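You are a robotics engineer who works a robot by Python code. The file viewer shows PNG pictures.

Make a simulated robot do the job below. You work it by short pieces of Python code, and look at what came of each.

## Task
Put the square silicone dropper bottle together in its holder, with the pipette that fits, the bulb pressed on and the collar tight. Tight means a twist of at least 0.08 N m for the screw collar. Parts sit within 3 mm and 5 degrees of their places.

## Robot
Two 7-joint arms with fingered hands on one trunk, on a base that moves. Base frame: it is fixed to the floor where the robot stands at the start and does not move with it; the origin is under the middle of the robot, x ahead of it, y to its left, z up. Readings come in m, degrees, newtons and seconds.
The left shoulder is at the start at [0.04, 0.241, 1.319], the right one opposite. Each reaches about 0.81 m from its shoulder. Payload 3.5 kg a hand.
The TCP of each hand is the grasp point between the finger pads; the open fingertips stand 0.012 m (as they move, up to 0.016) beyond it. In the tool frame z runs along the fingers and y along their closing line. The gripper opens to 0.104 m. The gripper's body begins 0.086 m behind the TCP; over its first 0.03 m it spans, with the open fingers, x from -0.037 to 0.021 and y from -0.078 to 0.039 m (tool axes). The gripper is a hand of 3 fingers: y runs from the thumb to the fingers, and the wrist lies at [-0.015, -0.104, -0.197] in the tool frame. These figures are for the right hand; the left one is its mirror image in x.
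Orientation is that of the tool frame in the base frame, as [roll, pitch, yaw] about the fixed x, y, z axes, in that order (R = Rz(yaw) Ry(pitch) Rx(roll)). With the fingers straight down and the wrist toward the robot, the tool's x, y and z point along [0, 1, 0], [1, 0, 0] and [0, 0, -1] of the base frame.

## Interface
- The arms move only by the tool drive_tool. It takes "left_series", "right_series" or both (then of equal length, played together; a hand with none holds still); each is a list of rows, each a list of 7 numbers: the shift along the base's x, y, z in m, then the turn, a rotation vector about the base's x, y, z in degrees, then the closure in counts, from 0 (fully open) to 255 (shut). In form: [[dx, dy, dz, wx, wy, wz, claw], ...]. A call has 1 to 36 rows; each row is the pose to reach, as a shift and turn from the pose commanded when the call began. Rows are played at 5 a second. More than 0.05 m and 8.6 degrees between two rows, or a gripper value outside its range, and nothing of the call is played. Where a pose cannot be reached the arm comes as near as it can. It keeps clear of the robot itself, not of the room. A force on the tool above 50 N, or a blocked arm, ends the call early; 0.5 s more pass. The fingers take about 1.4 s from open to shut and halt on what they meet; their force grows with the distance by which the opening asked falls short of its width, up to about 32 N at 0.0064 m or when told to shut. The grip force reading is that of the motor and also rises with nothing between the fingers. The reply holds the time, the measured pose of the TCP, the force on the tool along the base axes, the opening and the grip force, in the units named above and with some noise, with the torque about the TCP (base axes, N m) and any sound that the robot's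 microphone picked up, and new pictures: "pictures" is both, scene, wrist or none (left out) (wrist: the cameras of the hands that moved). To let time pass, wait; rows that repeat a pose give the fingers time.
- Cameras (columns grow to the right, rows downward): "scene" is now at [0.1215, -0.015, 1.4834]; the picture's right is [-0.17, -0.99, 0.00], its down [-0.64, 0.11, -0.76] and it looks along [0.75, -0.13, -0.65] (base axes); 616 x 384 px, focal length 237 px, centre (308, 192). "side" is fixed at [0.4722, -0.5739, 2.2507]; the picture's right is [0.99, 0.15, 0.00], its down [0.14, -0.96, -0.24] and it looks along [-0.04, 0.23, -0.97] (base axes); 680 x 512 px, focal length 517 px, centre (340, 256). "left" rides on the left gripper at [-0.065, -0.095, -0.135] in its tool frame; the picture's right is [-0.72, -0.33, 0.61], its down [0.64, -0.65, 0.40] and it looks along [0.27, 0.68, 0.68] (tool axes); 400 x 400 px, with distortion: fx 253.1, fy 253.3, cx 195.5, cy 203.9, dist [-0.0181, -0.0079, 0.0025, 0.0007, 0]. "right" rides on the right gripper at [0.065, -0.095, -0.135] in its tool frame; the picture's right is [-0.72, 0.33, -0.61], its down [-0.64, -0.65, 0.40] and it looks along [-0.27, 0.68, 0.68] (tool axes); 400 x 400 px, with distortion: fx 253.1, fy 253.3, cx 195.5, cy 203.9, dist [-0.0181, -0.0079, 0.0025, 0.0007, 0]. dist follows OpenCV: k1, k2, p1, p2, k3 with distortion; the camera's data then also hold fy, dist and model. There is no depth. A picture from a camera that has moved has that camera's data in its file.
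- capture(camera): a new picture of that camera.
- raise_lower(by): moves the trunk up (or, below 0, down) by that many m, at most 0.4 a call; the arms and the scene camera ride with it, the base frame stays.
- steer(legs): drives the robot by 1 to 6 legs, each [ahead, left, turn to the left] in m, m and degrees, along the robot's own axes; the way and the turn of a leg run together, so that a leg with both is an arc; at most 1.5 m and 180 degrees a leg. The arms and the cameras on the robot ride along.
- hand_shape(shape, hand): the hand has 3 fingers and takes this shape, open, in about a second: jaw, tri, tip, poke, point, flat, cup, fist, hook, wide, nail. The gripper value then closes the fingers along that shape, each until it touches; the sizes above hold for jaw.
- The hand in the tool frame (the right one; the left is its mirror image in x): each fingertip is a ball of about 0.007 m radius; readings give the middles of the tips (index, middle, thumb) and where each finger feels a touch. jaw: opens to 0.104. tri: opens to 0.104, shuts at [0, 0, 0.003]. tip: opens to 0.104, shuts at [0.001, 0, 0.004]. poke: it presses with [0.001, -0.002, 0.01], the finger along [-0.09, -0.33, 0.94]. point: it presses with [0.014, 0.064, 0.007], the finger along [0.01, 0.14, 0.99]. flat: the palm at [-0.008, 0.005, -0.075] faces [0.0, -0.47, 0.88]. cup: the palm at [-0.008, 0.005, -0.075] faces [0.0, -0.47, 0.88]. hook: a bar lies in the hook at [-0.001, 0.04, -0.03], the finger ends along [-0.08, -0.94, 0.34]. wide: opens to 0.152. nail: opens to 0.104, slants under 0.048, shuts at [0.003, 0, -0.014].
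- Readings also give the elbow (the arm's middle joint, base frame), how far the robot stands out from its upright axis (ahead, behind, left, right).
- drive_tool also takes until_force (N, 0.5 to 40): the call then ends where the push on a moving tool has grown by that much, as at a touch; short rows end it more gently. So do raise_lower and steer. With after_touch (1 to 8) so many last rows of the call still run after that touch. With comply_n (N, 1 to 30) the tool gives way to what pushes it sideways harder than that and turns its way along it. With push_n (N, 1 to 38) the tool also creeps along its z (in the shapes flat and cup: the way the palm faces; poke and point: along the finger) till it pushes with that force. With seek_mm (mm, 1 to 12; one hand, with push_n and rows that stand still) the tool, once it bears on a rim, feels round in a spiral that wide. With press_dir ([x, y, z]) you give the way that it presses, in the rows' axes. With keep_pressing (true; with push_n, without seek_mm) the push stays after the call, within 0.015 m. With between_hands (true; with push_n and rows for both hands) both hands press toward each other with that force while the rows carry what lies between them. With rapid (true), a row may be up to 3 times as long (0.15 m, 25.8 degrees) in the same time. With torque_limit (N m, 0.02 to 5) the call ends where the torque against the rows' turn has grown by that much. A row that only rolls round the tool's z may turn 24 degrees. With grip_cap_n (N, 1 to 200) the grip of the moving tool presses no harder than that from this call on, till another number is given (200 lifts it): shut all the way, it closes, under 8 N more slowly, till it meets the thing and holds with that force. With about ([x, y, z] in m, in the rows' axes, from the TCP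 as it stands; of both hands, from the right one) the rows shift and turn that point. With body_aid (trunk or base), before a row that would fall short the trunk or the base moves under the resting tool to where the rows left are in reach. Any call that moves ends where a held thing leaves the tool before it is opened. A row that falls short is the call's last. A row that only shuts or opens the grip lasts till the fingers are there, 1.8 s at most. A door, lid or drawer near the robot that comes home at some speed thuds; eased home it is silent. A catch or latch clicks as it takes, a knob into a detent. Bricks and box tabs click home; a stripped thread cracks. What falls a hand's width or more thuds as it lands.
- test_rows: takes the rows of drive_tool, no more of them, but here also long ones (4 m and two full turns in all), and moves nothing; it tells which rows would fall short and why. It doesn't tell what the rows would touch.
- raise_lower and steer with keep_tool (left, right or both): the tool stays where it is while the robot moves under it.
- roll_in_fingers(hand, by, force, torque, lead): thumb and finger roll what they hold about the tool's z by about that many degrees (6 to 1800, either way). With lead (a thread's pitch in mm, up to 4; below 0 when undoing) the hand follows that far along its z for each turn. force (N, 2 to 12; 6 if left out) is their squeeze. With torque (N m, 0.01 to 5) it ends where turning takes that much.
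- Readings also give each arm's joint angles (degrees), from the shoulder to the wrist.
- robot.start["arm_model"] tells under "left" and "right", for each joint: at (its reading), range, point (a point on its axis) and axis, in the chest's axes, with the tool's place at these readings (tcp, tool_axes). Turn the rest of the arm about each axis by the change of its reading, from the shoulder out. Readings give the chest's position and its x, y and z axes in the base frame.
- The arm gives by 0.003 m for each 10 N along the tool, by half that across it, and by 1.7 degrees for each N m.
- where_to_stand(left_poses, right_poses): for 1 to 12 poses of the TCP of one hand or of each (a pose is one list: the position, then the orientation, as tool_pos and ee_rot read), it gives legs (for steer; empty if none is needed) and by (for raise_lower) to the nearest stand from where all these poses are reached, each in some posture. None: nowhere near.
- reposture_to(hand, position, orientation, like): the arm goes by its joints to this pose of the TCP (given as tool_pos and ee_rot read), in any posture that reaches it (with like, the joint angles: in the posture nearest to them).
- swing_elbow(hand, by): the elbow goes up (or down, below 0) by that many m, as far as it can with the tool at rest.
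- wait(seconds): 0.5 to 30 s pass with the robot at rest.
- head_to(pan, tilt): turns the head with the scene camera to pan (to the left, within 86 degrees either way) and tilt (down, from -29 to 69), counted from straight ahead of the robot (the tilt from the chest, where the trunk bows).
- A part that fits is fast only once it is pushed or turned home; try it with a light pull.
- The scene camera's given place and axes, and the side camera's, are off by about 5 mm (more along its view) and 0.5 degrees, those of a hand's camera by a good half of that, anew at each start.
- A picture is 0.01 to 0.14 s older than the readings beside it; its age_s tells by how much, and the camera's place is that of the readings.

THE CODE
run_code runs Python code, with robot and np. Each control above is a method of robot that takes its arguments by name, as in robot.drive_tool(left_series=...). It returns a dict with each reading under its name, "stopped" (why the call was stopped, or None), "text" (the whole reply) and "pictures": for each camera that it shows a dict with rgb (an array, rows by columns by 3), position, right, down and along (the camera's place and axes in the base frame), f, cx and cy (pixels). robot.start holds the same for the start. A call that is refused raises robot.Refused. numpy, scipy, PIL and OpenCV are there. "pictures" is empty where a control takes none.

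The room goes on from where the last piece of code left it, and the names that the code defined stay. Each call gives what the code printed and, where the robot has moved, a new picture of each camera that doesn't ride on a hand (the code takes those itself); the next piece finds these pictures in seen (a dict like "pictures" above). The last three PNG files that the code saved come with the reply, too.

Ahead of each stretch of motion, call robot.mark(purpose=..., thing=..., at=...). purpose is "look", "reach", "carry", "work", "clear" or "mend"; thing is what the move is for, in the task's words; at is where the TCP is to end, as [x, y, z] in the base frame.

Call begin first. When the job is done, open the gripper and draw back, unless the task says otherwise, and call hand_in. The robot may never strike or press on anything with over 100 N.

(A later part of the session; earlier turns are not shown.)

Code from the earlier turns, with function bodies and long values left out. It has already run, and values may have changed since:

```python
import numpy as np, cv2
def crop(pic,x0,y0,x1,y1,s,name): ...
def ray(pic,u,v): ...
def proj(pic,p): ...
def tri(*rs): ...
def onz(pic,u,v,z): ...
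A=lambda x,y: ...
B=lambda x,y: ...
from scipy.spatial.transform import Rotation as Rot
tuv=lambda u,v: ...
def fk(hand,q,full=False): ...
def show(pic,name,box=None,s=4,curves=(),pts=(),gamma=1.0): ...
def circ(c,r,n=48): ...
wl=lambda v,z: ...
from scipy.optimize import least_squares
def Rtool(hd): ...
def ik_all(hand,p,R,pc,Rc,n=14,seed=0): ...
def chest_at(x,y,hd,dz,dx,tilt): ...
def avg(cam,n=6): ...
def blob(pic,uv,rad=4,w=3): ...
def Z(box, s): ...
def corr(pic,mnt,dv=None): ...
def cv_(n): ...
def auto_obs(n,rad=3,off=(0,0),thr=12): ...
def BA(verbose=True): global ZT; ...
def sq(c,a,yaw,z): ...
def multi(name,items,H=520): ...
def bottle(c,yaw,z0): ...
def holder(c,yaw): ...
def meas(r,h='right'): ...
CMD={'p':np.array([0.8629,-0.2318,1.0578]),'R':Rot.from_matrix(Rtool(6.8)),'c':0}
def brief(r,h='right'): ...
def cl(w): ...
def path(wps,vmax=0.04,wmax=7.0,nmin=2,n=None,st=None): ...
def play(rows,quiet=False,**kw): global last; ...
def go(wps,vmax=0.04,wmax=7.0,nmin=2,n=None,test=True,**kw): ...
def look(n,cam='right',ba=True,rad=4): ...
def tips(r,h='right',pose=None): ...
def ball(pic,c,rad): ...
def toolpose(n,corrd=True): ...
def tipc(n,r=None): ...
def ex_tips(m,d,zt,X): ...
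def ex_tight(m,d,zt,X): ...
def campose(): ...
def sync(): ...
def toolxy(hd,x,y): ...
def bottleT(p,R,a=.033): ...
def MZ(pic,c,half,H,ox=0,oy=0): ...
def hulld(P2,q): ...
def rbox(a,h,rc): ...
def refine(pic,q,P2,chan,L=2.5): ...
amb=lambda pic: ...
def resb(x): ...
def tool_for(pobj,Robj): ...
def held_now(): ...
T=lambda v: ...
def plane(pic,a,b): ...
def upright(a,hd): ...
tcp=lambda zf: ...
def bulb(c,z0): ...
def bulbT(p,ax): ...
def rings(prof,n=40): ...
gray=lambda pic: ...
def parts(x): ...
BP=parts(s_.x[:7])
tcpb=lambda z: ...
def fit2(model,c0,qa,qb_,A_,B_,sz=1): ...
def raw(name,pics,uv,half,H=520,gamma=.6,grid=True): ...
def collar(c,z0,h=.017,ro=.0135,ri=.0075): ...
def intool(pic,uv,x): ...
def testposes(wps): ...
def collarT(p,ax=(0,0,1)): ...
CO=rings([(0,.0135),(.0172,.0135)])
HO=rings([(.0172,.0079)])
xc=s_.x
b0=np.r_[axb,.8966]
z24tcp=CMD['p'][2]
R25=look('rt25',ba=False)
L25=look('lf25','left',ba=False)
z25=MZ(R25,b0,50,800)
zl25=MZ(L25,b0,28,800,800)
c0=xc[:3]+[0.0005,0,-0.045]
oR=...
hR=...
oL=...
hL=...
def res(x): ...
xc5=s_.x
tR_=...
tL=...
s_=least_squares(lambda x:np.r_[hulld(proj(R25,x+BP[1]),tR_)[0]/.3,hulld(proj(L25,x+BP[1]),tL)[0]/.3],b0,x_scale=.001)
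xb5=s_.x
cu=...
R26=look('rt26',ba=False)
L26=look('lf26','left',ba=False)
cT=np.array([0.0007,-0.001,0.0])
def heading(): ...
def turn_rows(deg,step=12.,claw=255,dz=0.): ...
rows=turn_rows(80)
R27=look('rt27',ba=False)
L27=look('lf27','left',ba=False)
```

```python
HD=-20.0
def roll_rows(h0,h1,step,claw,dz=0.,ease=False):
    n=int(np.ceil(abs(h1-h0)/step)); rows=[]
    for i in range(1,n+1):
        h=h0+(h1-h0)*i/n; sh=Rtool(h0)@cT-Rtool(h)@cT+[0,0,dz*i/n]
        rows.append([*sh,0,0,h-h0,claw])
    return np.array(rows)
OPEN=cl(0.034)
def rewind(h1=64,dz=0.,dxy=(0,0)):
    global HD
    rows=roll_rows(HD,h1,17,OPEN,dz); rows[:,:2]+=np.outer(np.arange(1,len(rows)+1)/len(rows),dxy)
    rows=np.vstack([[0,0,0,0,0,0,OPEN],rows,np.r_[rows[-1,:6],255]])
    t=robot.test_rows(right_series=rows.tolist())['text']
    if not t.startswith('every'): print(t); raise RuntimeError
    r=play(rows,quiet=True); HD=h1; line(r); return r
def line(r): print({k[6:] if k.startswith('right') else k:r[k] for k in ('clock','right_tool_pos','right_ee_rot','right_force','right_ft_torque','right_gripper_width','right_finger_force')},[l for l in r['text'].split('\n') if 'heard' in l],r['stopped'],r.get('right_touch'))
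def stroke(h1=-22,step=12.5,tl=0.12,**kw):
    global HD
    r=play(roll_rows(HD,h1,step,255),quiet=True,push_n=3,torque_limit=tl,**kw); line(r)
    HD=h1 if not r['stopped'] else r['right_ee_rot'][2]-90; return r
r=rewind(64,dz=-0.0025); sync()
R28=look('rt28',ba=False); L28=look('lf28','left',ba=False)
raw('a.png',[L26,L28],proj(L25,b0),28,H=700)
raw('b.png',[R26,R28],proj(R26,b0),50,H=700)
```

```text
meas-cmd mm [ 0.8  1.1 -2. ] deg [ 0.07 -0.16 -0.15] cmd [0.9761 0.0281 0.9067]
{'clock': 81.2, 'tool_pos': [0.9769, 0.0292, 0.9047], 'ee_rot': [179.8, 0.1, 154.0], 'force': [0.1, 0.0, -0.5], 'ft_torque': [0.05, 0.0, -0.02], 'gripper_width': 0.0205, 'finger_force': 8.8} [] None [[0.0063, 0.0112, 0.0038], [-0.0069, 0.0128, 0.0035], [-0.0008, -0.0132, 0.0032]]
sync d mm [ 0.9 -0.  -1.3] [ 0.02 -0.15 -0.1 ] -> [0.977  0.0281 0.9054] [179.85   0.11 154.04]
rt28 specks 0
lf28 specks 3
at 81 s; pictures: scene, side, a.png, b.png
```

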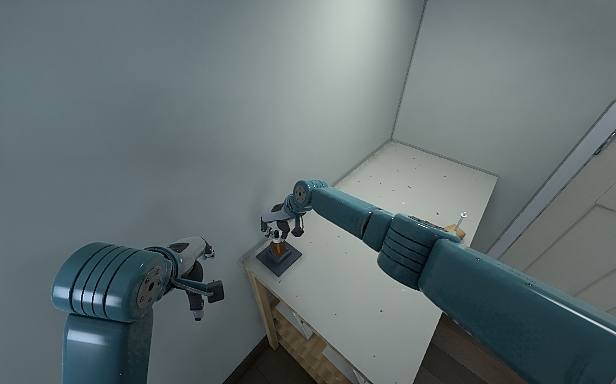

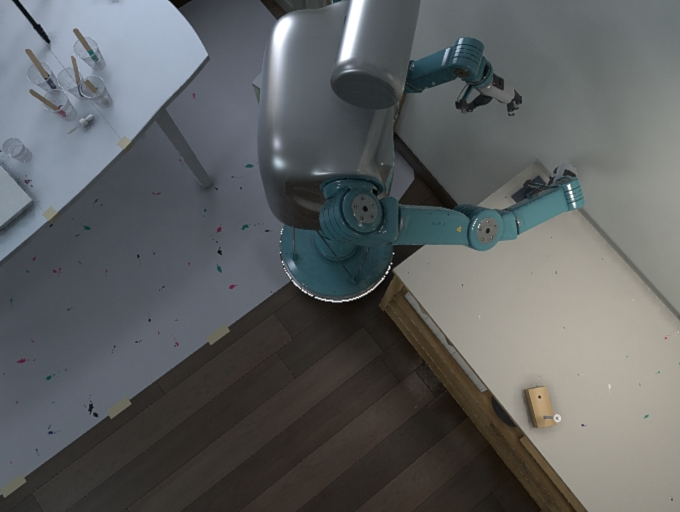

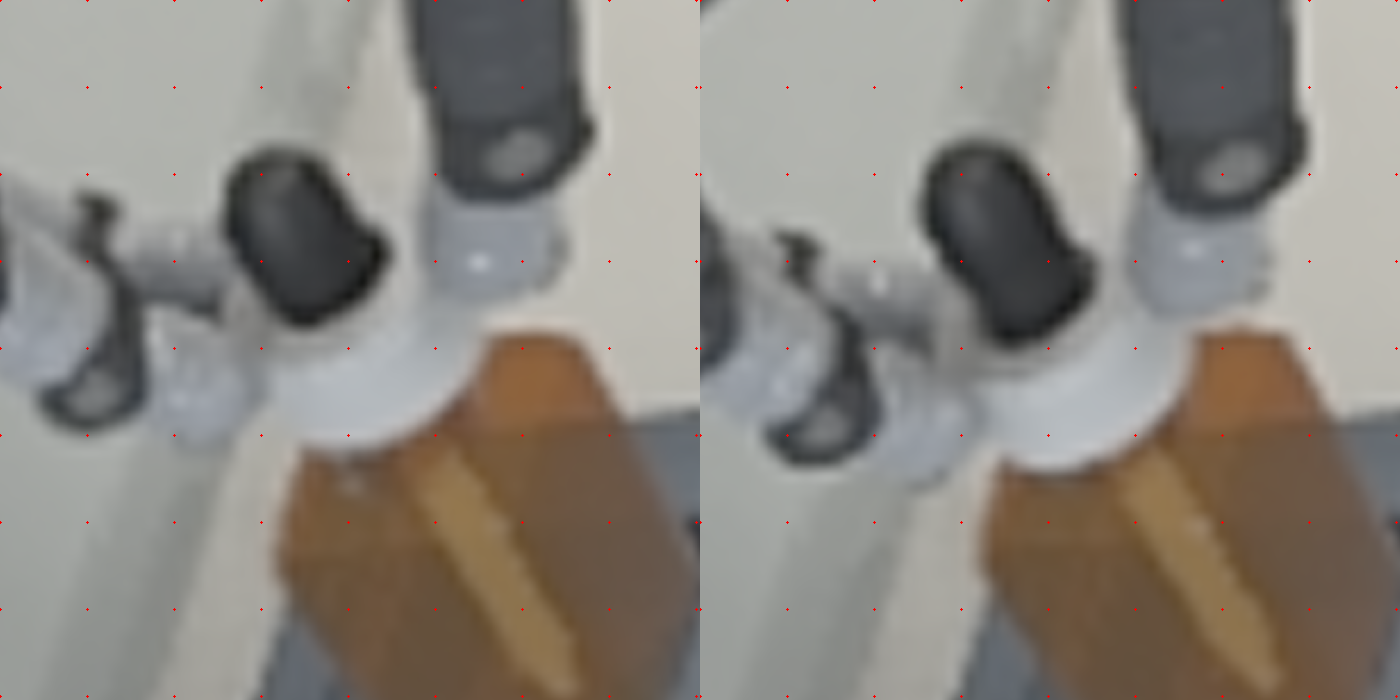

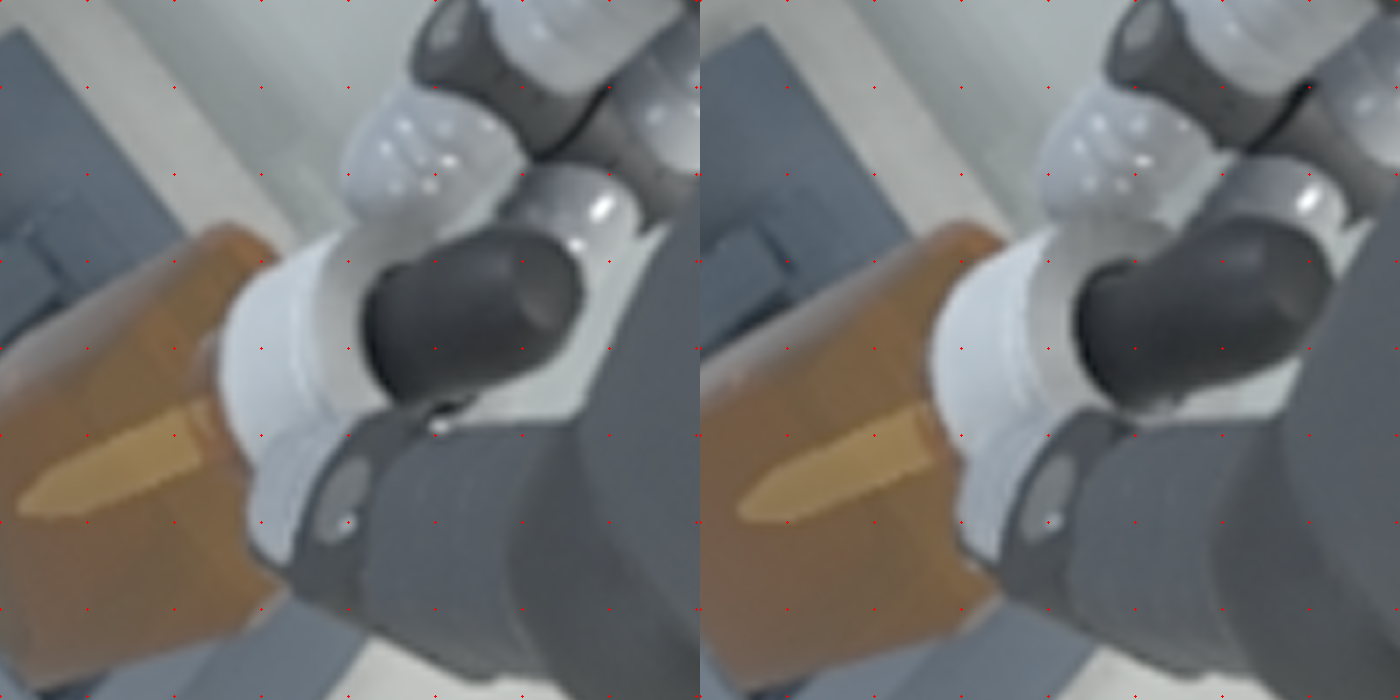

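```python
r=stroke(-22)
L29=look('lf29','left',ba=False); R29=look('rt29',ba=False)
if not r['stopped']:
    r=rewind(64,dz=-0.0005); sync()
    R30=look('rt30',ba=False); L30=look('lf30','left',ba=False)
    raw('a.png',[L28,L30],proj(L25,b0),28,H=700)
    raw('b.png',[R28,R30],proj(R26,b0),50,H=700)
```

```text
meas-cmd mm [0. 0. 0.] deg [0. 0. 0.] cmd [0.9761 0.0289 0.9035]
{'clock': 83.1, 'tool_pos': [0.9761, 0.0289, 0.9035], 'ee_rot': [179.8, 0.0, 68.4], 'force': [0.5, 1.4, 2.7], 'ft_torque': [0.02, -0.02, 0.02], 'gripper_width': 0.0203, 'finger_force': 9.6} [] None [[0.0066, 0.0109, 0.0046], [-0.0052, 0.0132, 0.0041], [-0.0009, -0.0131, 0.0032]]
lf29 specks 2
rt29 specks 1
meas-cmd mm [-0.6 -1.9 -1.3] deg [-0.    0.22 -0.2 ] cmd [0.9765 0.0305 0.903 ]
{'clock': 87.1, 'tool_pos': [0.9759, 0.0286, 0.9017], 'ee_rot': [179.9, -0.2, 154.2], 'force': [0.1, 0.2, 0.7], 'ft_torque': [0.03, 0.0, -0.03], 'gripper_width': 0.0203, 'finger_force': 8.8} [] None [[0.0077, 0.0122, 0.0038], [-0.0071, 0.0128, 0.0039], [-0.0015, -0.0131, 0.0036]]
sync d mm [ 0.3 -1.6 -0.1] [ 0.03  0.24 -0.28] -> [0.9768 0.0289 0.9029] [179.88  -0.23 154.12]
rt30 specks 1
lf30 specks 3
at 87 s; pictures: scene, side, a.png, b.png
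```

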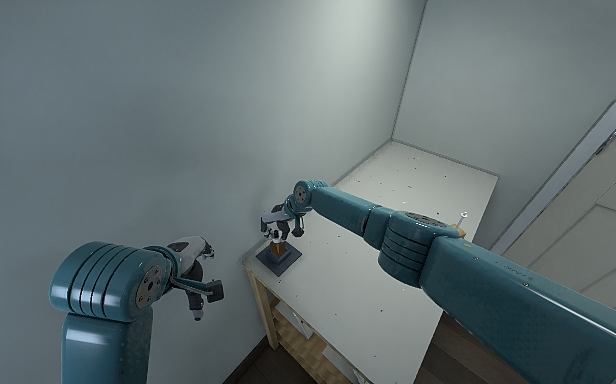

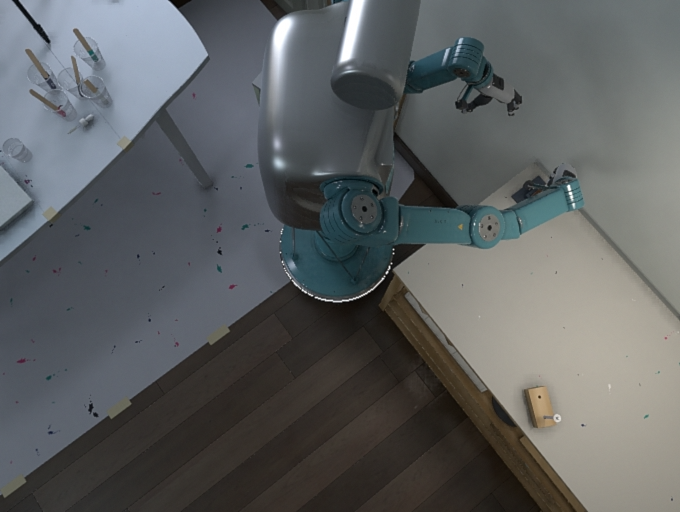

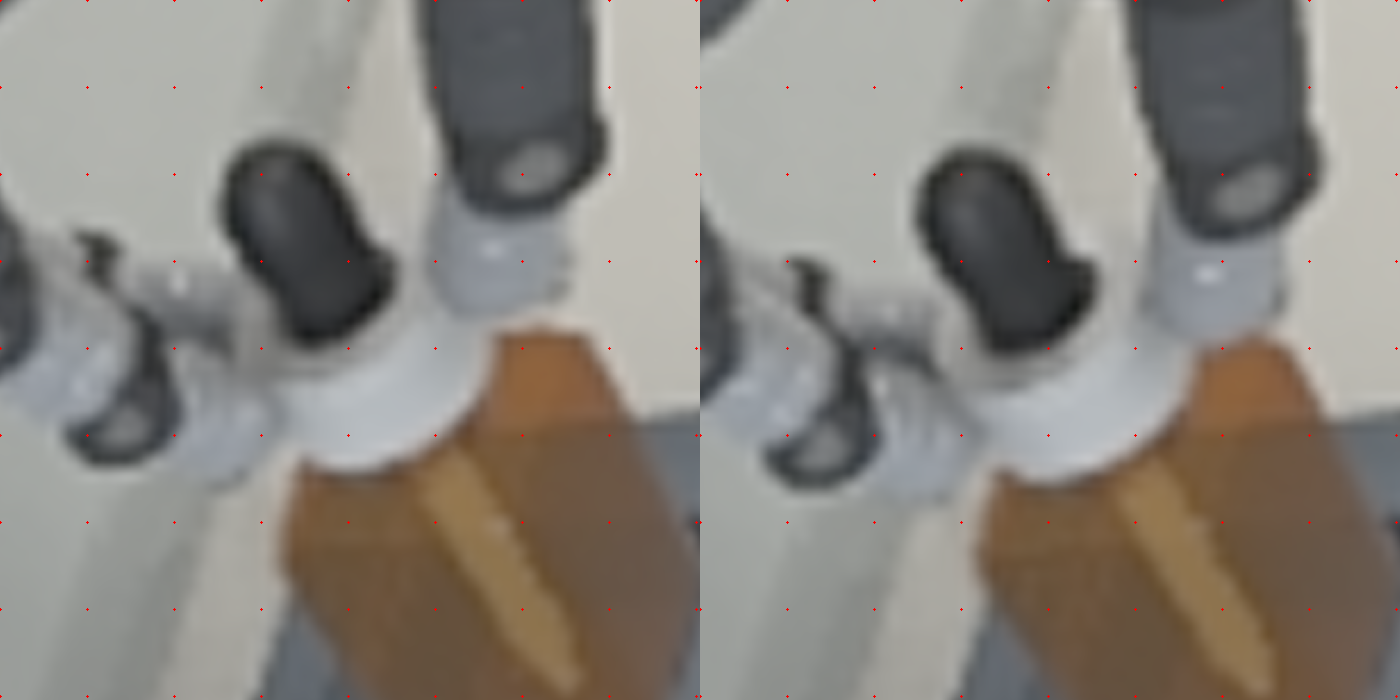

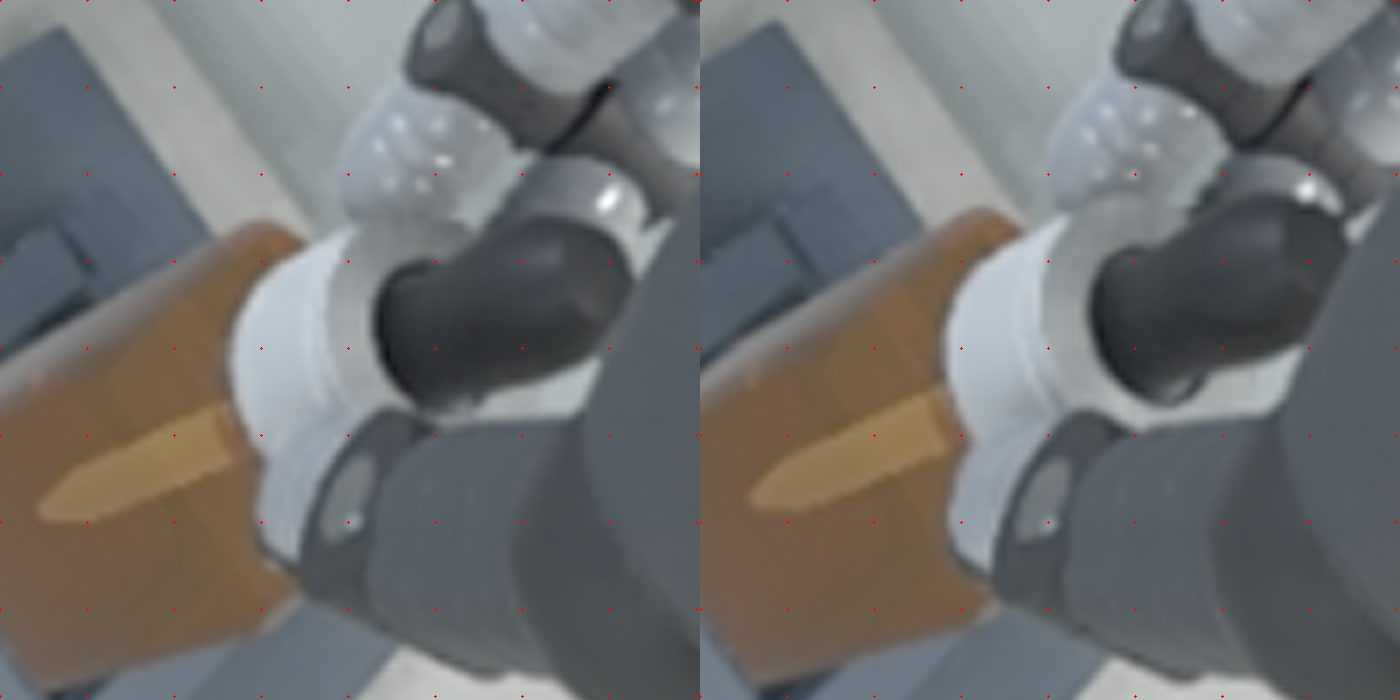

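```python
def cycle(tag):
    r=stroke(-22)
    if r['stopped'] or r['right_ft_torque'][2]>0.07: return r
    zt=0.9025-r['right_tool_pos'][2]
    rewind(64,dz=float(np.clip(zt,-0.001,0.003))); return None
for k in range(2):
    r=cycle(k)
    if r is not None: break
sync()
R31=look('rt31',ba=False); L31=look('lf31','left',ba=False)
raw('a.png',[L30,L31],proj(L25,b0),28,H=700)
raw('b.png',[R30,R31],proj(R26,b0),50,H=700)
```

```text
meas-cmd mm [0. 0. 0.] deg [0. 0. 0.] cmd [0.9763 0.0269 0.9013]
{'clock': 89.1, 'tool_pos': [0.9763, 0.0269, 0.9013], 'ee_rot': [179.6, -0.3, 67.9], 'force': [0.2, 0.8, 3.6], 'ft_torque': [0.06, -0.01, 0.03], 'gripper_width': 0.0198, 'finger_force': 10.2} [] None [[0.007, 0.0114, 0.0039], [-0.0081, 0.0116, 0.0045], [-0.0011, -0.0136, 0.0024]]
meas-cmd mm [-0.7  0.4 -1.9] deg [-0.04 -0.31  0.1 ] cmd [0.9767 0.0285 0.9025]
{'clock': 93.4, 'tool_pos': [0.976, 0.0289, 0.9006], 'ee_rot': [179.5, 0.0, 154.0], 'force': [0.4, -0.4, 0.1], 'ft_torque': [-0.02, 0.0, 0.02], 'gripper_width': 0.0215, 'finger_force': 10.2} [] None [[0.0048, 0.0126, 0.0038], [-0.0071, 0.0121, 0.0028], [0.0008, -0.0116, 0.0015]]
meas-cmd mm [0. 0. 0.] deg [0. 0. 0.] cmd [0.977  0.0271 0.8991]
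{'clock': 95.2, 'tool_pos': [0.977, 0.0271, 0.8991], 'ee_rot': [179.7, -0.3, 68.4], 'force': [1.0, 1.0, 3.7], 'ft_torque': [0.01, -0.03, 0.01], 'gripper_width': 0.0203, 'finger_force': 10.4} [] None [[0.0061, 0.0125, 0.0043], [-0.0061, 0.0114, 0.0041], [0.0011, -0.0125, 0.0032]]
meas-cmd mm [-0.6 -0.6 -2.3] deg [-0.08 -0.4  -0.4 ] cmd [0.9774 0.0287 0.9021]
{'clock': 99.0, 'tool_pos': [0.9768, 0.0281, 0.8998], 'ee_rot': [179.6, 0.1, 154.0], 'force': [0.5, -0.4, 0.6], 'ft_torque': [0.0, -0.01, 0.03], 'gripper_width': 0.0223, 'finger_force': 7.3} [] None [[0.0065, 0.0123, 0.0037], [-0.0051, 0.0126, 0.0039], [0.0005, -0.0132, 0.0017]]
sync d mm [-0.3  0.1 -1. ] [-0.13 -0.44 -0.43] -> [0.9771 0.0288 0.9011] [179.62   0.15 153.97]
rt31 specks 0
lf31 specks 3
at 99 s; pictures: scene, side, a.png, b.png
```

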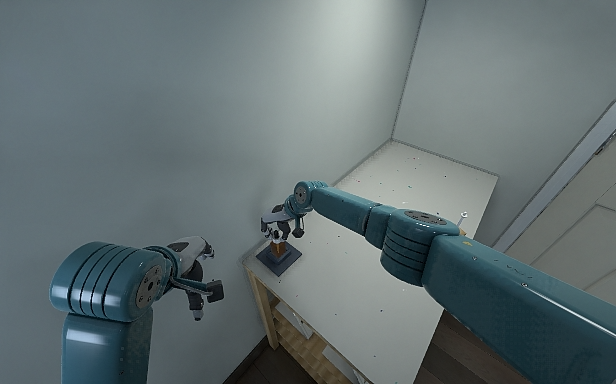

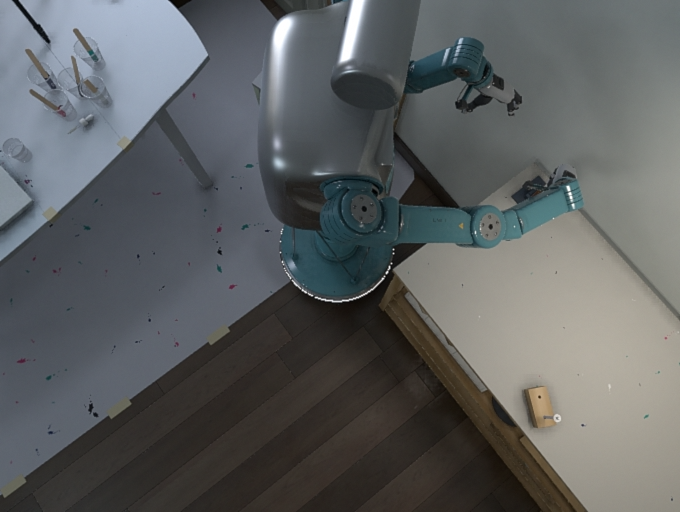

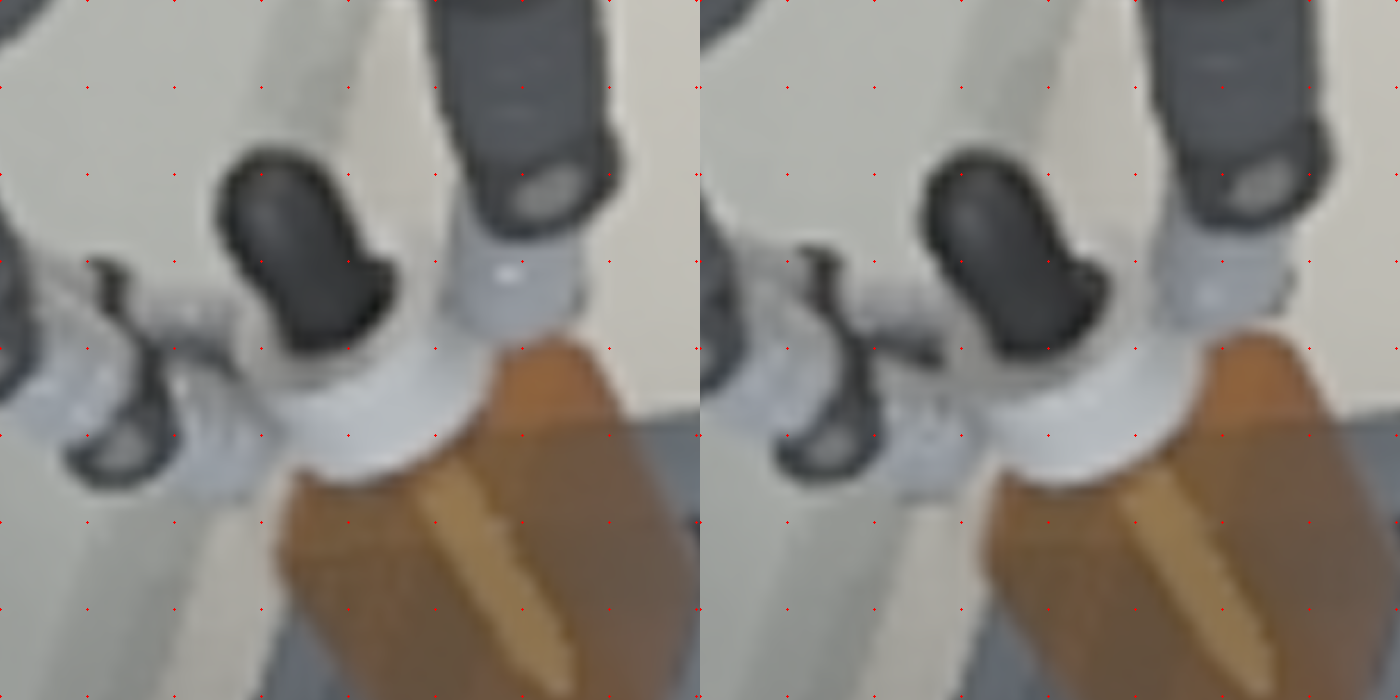

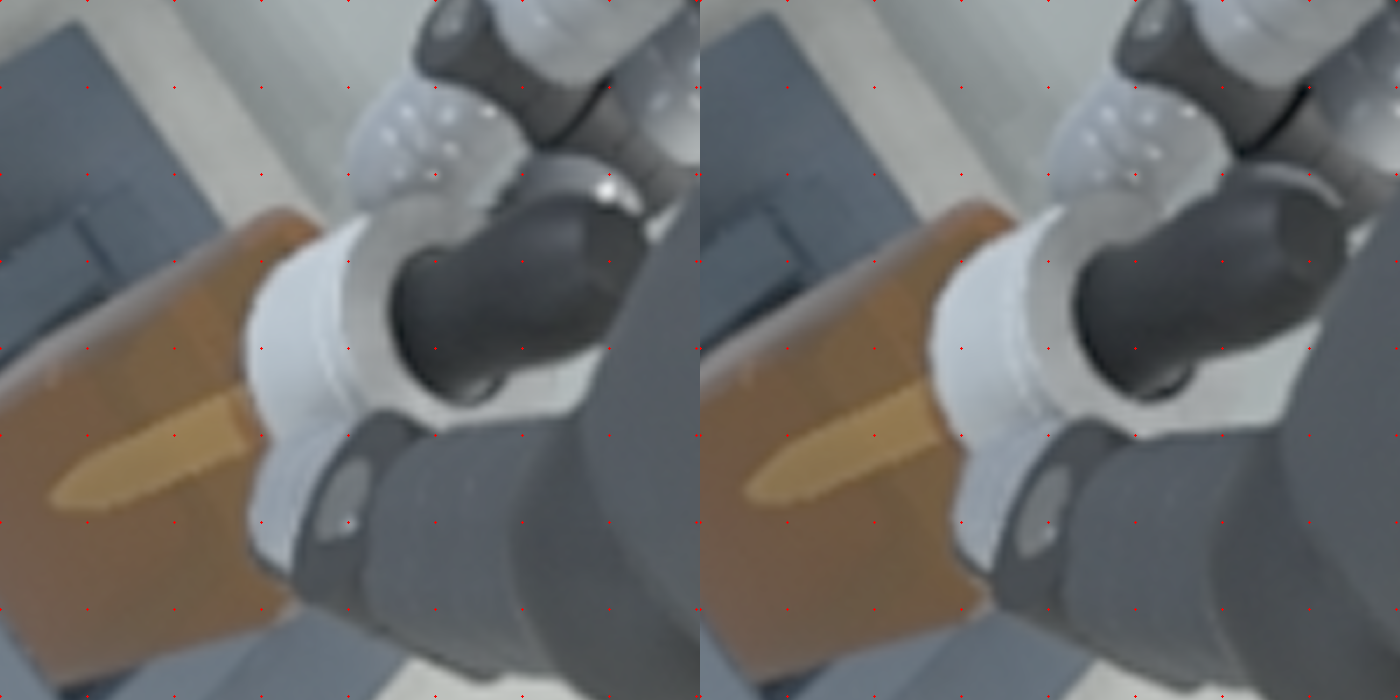

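```python
r=stroke(-22,step=8,tl=0.10,grip_cap_n=9)
print(r['text'])
L32=look('lf32','left',ba=False); R32=look('rt32',ba=False)
show(R32,'a.png',(100,170,280,350),5,gamma=.7)
```

```text
meas-cmd mm [0. 0. 0.] deg [0. 0. 0.] cmd [0.9762 0.0264 0.8992]
{'clock': 101.7, 'tool_pos': [0.9762, 0.0264, 0.8992], 'ee_rot': [179.6, 0.0, 68.1], 'force': [0.6, 1.2, 2.5], 'ft_torque': [0.02, 0.02, 0.05], 'gripper_width': 0.0212, 'finger_force': 9.1} [] None [[0.0063, 0.0117, 0.0034], [-0.0044, 0.0125, 0.0036], [0.0001, -0.0129, 0.0027]]
clock: 101.7
left_tool_pos: [0.7518, 0.1433, 1.0588]
left_ee_rot: [-179.9, 0.0, 96.8]
left_force: [0.4, -0.8, 0.5]
left_ft_torque: [-0.03, -0.02, 0.0]
left_gripper_width: 0.1038
left_finger_force: 0.1
left_shape: jaw
left_fingertips: [[-0.0066, 0.0578, 0.0034], [0.0114, 0.0585, 0.003], [-0.0001, -0.0583, 0.0024]]
left_joint angles: [17.2, 2.0, -23.2, 137.1, -7.8, -114.9, 18.9]
left_elbow: [0.4932, 0.2166, 1.0329]
right_tool_pos: [0.9762, 0.0264, 0.8992]
right_ee_rot: [179.6, 0.0, 68.1]
right_force: [0.6, 1.2, 2.5]
right_ft_torque: [0.02, 0.02, 0.05]
right_gripper_width: 0.0212
right_finger_force: 9.1
right_shape: tri
right_fingertips: [[0.009, 0.0161, 0.0031], [-0.0075, 0.015, 0.0046], [-0.0006, -0.0176, 0.002]]
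right_touch: [[0.0063, 0.0117, 0.0034], [-0.0044, 0.0125, 0.0036], [0.0001, -0.0129, 0.0027]]
right_joint angles: [64.8, -14.8, -81.5, 28.0, 23.6, -66.8, 87.4]
right_elbow: [0.6904, -0.1372, 1.1895]
right joints allow a turn about the tool's z of: [0.0, -70.0]
trunk travel left (down, up): [-0.414, 0.34]
robot x, y, heading: [0.3834, -0.0403, 7.1]
stands out: [0.644, 0.24, 0.305, 0.305]
chest position: [0.4027, -0.0359, 1.3205]
chest axes: [[0.9915, 0.118, -0.054], [-0.1181, 0.993, 0.0002], [0.0537, 0.0062, 0.9985]]
head pan, tilt: [-9.9, 40.2]
lf32 specks 2
rt32 specks 1
a.png box 100 170 280 350 s 5
at 102 s; pictures: scene, side, a.png
```

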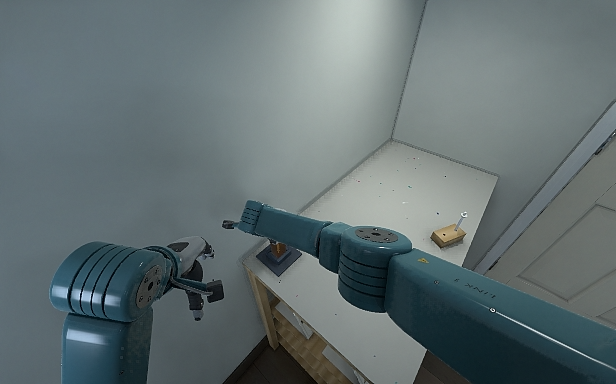

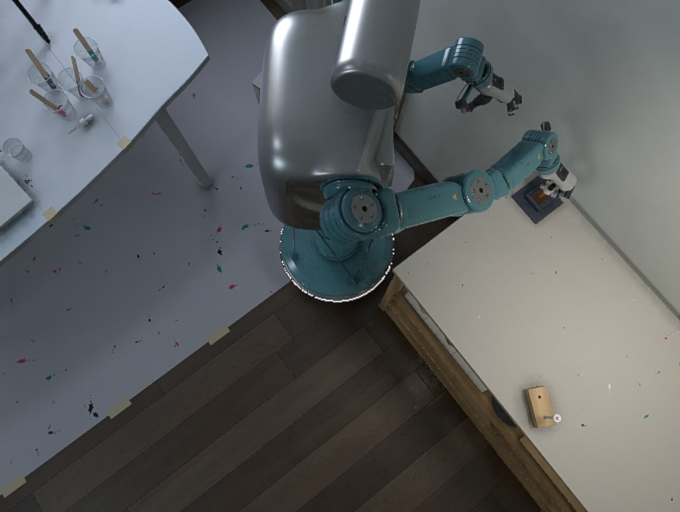

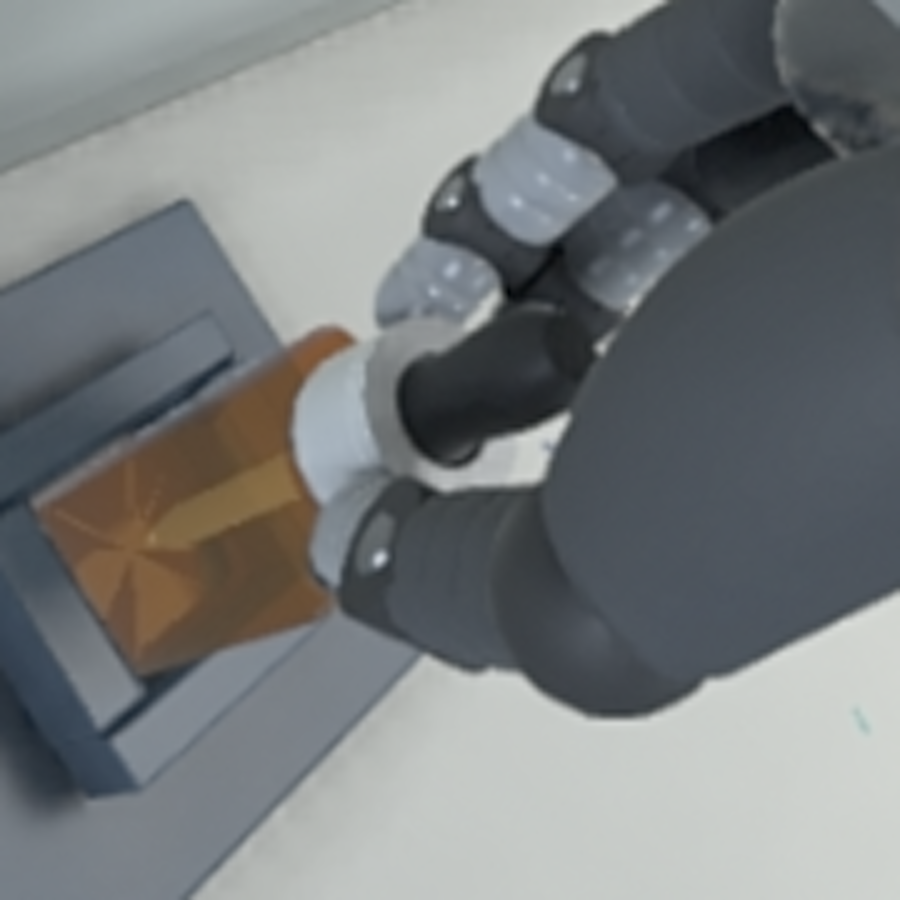

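```python
r=rewind(62,dz=0.0012)
R33=look('rt33',ba=False); L33=look('lf33','left',ba=False)
r=stroke(-20,step=7,tl=0.10)
brief(r)
raw('a.png',[L31,L33],proj(L25,b0),28,H=700)
raw('b.png',[R31,R33],proj(R26,b0),50,H=700)
```

```text
meas-cmd mm [ 1.1 -0.4 -1.5] deg [-0.04  0.14  0.  ] cmd [0.9766 0.028  0.9004]
{'clock': 105.4, 'tool_pos': [0.9777, 0.0276, 0.8989], 'ee_rot': [179.7, -0.1, 152.1], 'force': [-0.1, 0.3, 0.3], 'ft_torque': [0.04, -0.04, 0.04], 'gripper_width': 0.0196, 'finger_force': 8.7} [] None [[0.0072, 0.011, 0.0049], [-0.0064, 0.0115, 0.0034], [0.0015, -0.0147, 0.0025]]
rt33 specks 0
lf33 specks 3
meas-cmd mm [0. 0. 0.] deg [0. 0. 0.] cmd [0.9768 0.0276 0.8981]
{'clock': 108.3, 'tool_pos': [0.9768, 0.0276, 0.8981], 'ee_rot': [179.7, 0.3, 70.3], 'force': [-0.7, 1.0, 3.6], 'ft_torque': [-0.04, 0.0, 0.03], 'gripper_width': 0.0184, 'finger_force': 8.7} [] None [[0.0069, 0.011, 0.0035], [-0.0075, 0.0105, 0.0041], [0.0014, -0.0141, 0.0027]]
clock: 108.3
right_tool_pos: [0.9768, 0.0276, 0.8981]
right_ee_rot: [179.7, 0.3, 70.3]
right_force: [-0.7, 1.0, 3.6]
right_ft_torque: [-0.04, 0.0, 0.03]
right_gripper_width: 0.0184
right_finger_force: 8.7
right_shape: tri
right_fingertips: [[0.0084, 0.0161, 0.0039], [-0.0096, 0.015, 0.0037], [-0.0001, -0.019, 0.0027]]
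right_touch: [[0.0069, 0.011, 0.0035], [-0.0075, 0.0105, 0.0041], [0.0014, -0.0141, 0.0027]]
right_joint angles: [65.0, -13.9, -83.0, 29.4, 25.0, -65.9, 86.2]
right_elbow: [0.6935, -0.1401, 1.191]
right joints allow a turn about the tool's z of: [0.0, -60.0]
at 108 s; pictures: scene, side, a.png, b.png
```

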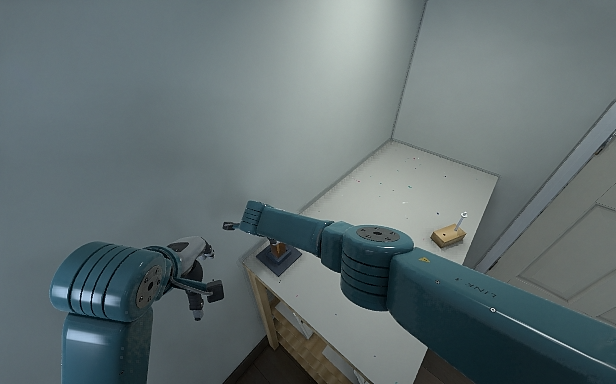

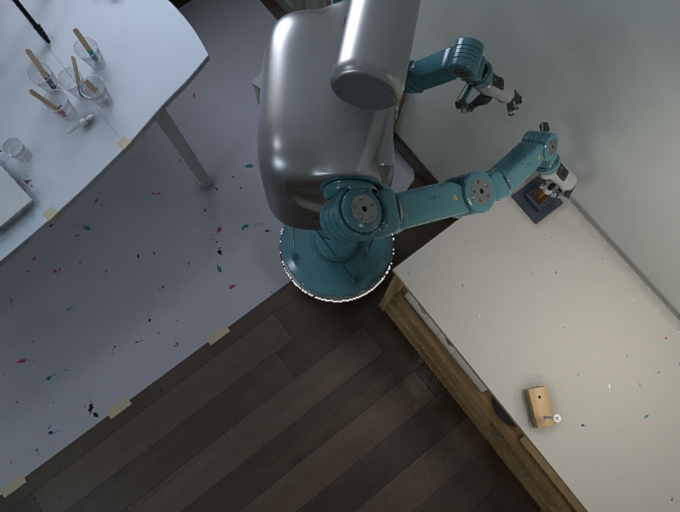

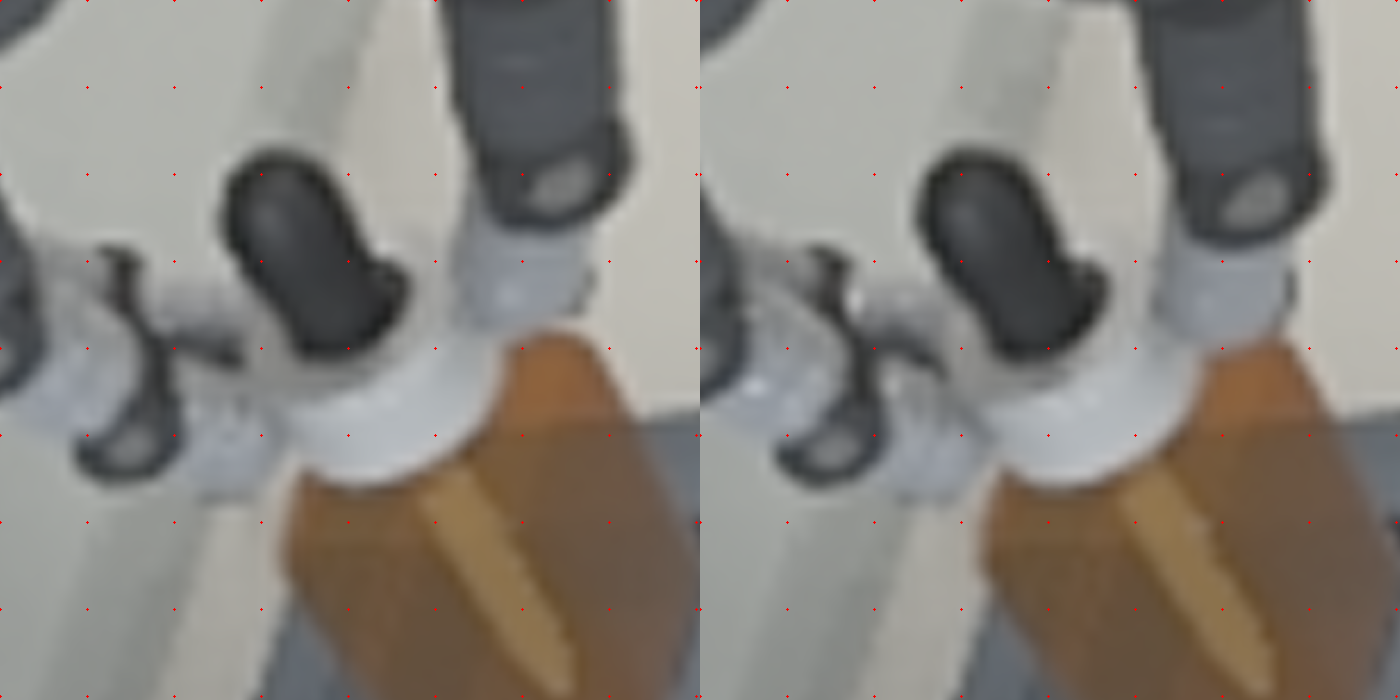

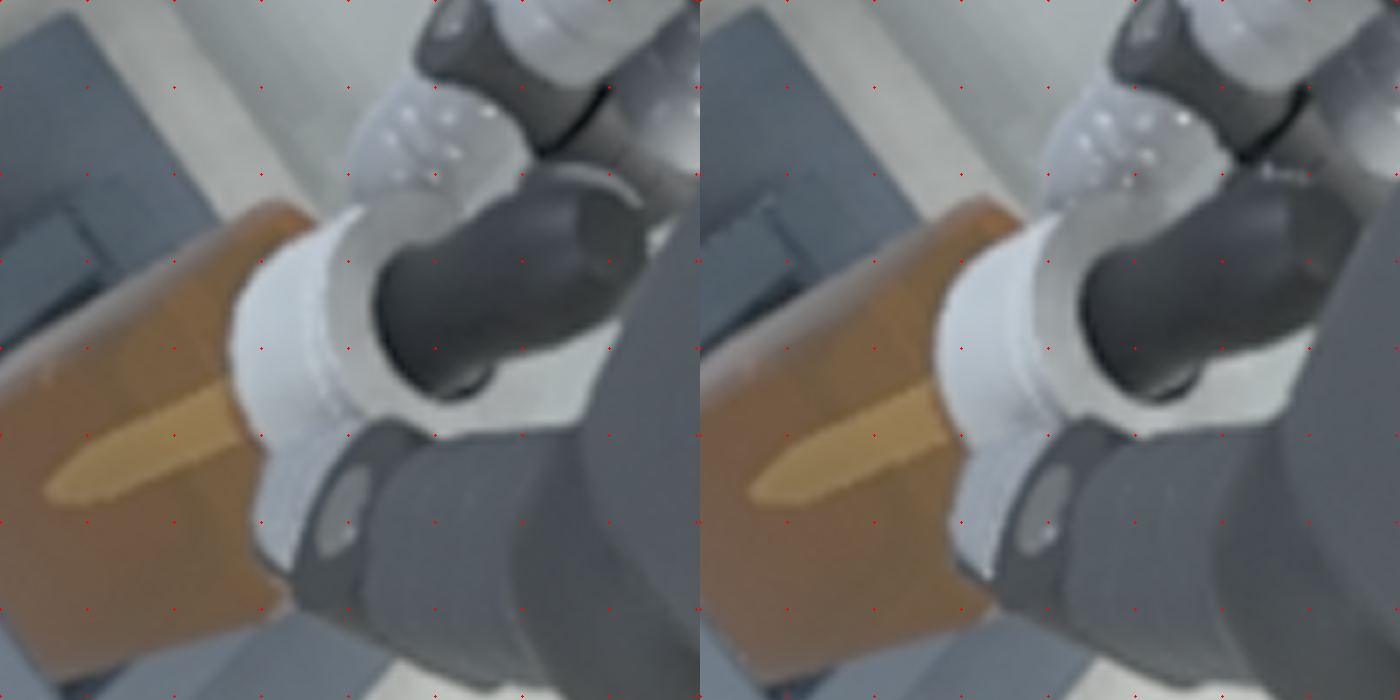

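```python
r=rewind(62,dz=0.0012)
R34=look('rt34',ba=False); L34=look('lf34','left',ba=False)
r=stroke(-20,step=7,tl=0.10)
brief(r)
raw('a.png',[L33,L34],proj(L25,b0),28,H=700)
raw('b.png',[R33,R34],proj(R26,b0),50,H=700)
```

```text
meas-cmd mm [ 0.3 -0.7 -2.1] deg [ 0.14  0.27 -0.4 ] cmd [0.9772 0.0292 0.8993]
{'clock': 112.1, 'tool_pos': [0.9775, 0.0285, 0.8972], 'ee_rot': [179.7, 0.0, 151.9], 'force': [-0.1, 0.4, -0.1], 'ft_torque': [0.0, -0.05, -0.02], 'gripper_width': 0.022, 'finger_force': 9.5} [] None [[0.0064, 0.0133, 0.0032], [-0.0056, 0.0114, 0.0037], [0.0018, -0.0123, 0.002]]
rt34 specks 0
lf34 specks 3
meas-cmd mm [0. 0. 0.] deg [0. 0. 0.] cmd [0.9775 0.0267 0.8955]
{'clock': 115.2, 'tool_pos': [0.9775, 0.0267, 0.8955], 'ee_rot': [179.8, 0.0, 69.9], 'force': [0.4, 0.6, 3.9], 'ft_torque': [0.03, 0.03, 0.01], 'gripper_width': 0.022, 'finger_force': 8.5} [] None [[0.0071, 0.0133, 0.003], [-0.0063, 0.011, 0.0029], [0.0005, -0.0114, 0.0033]]
clock: 115.2
right_tool_pos: [0.9775, 0.0267, 0.8955]
right_ee_rot: [179.8, 0.0, 69.9]
right_force: [0.4, 0.6, 3.9]
right_ft_torque: [0.03, 0.03, 0.01]
right_gripper_width: 0.022
right_finger_force: 8.5
right_shape: tri
right_fingertips: [[0.0096, 0.0169, 0.003], [-0.0086, 0.0163, 0.0041], [0.0, -0.0185, 0.0013]]
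right_touch: [[0.0071, 0.0133, 0.003], [-0.0063, 0.011, 0.0029], [0.0005, -0.0114, 0.0033]]
right_joint angles: [64.8, -14.2, -83.3, 28.5, 25.1, -65.3, 86.6]
right_elbow: [0.6903, -0.14, 1.1873]
right joints allow a turn about the tool's z of: [0.0, -60.0]
at 115 s; pictures: scene, side, a.png, b.png
```

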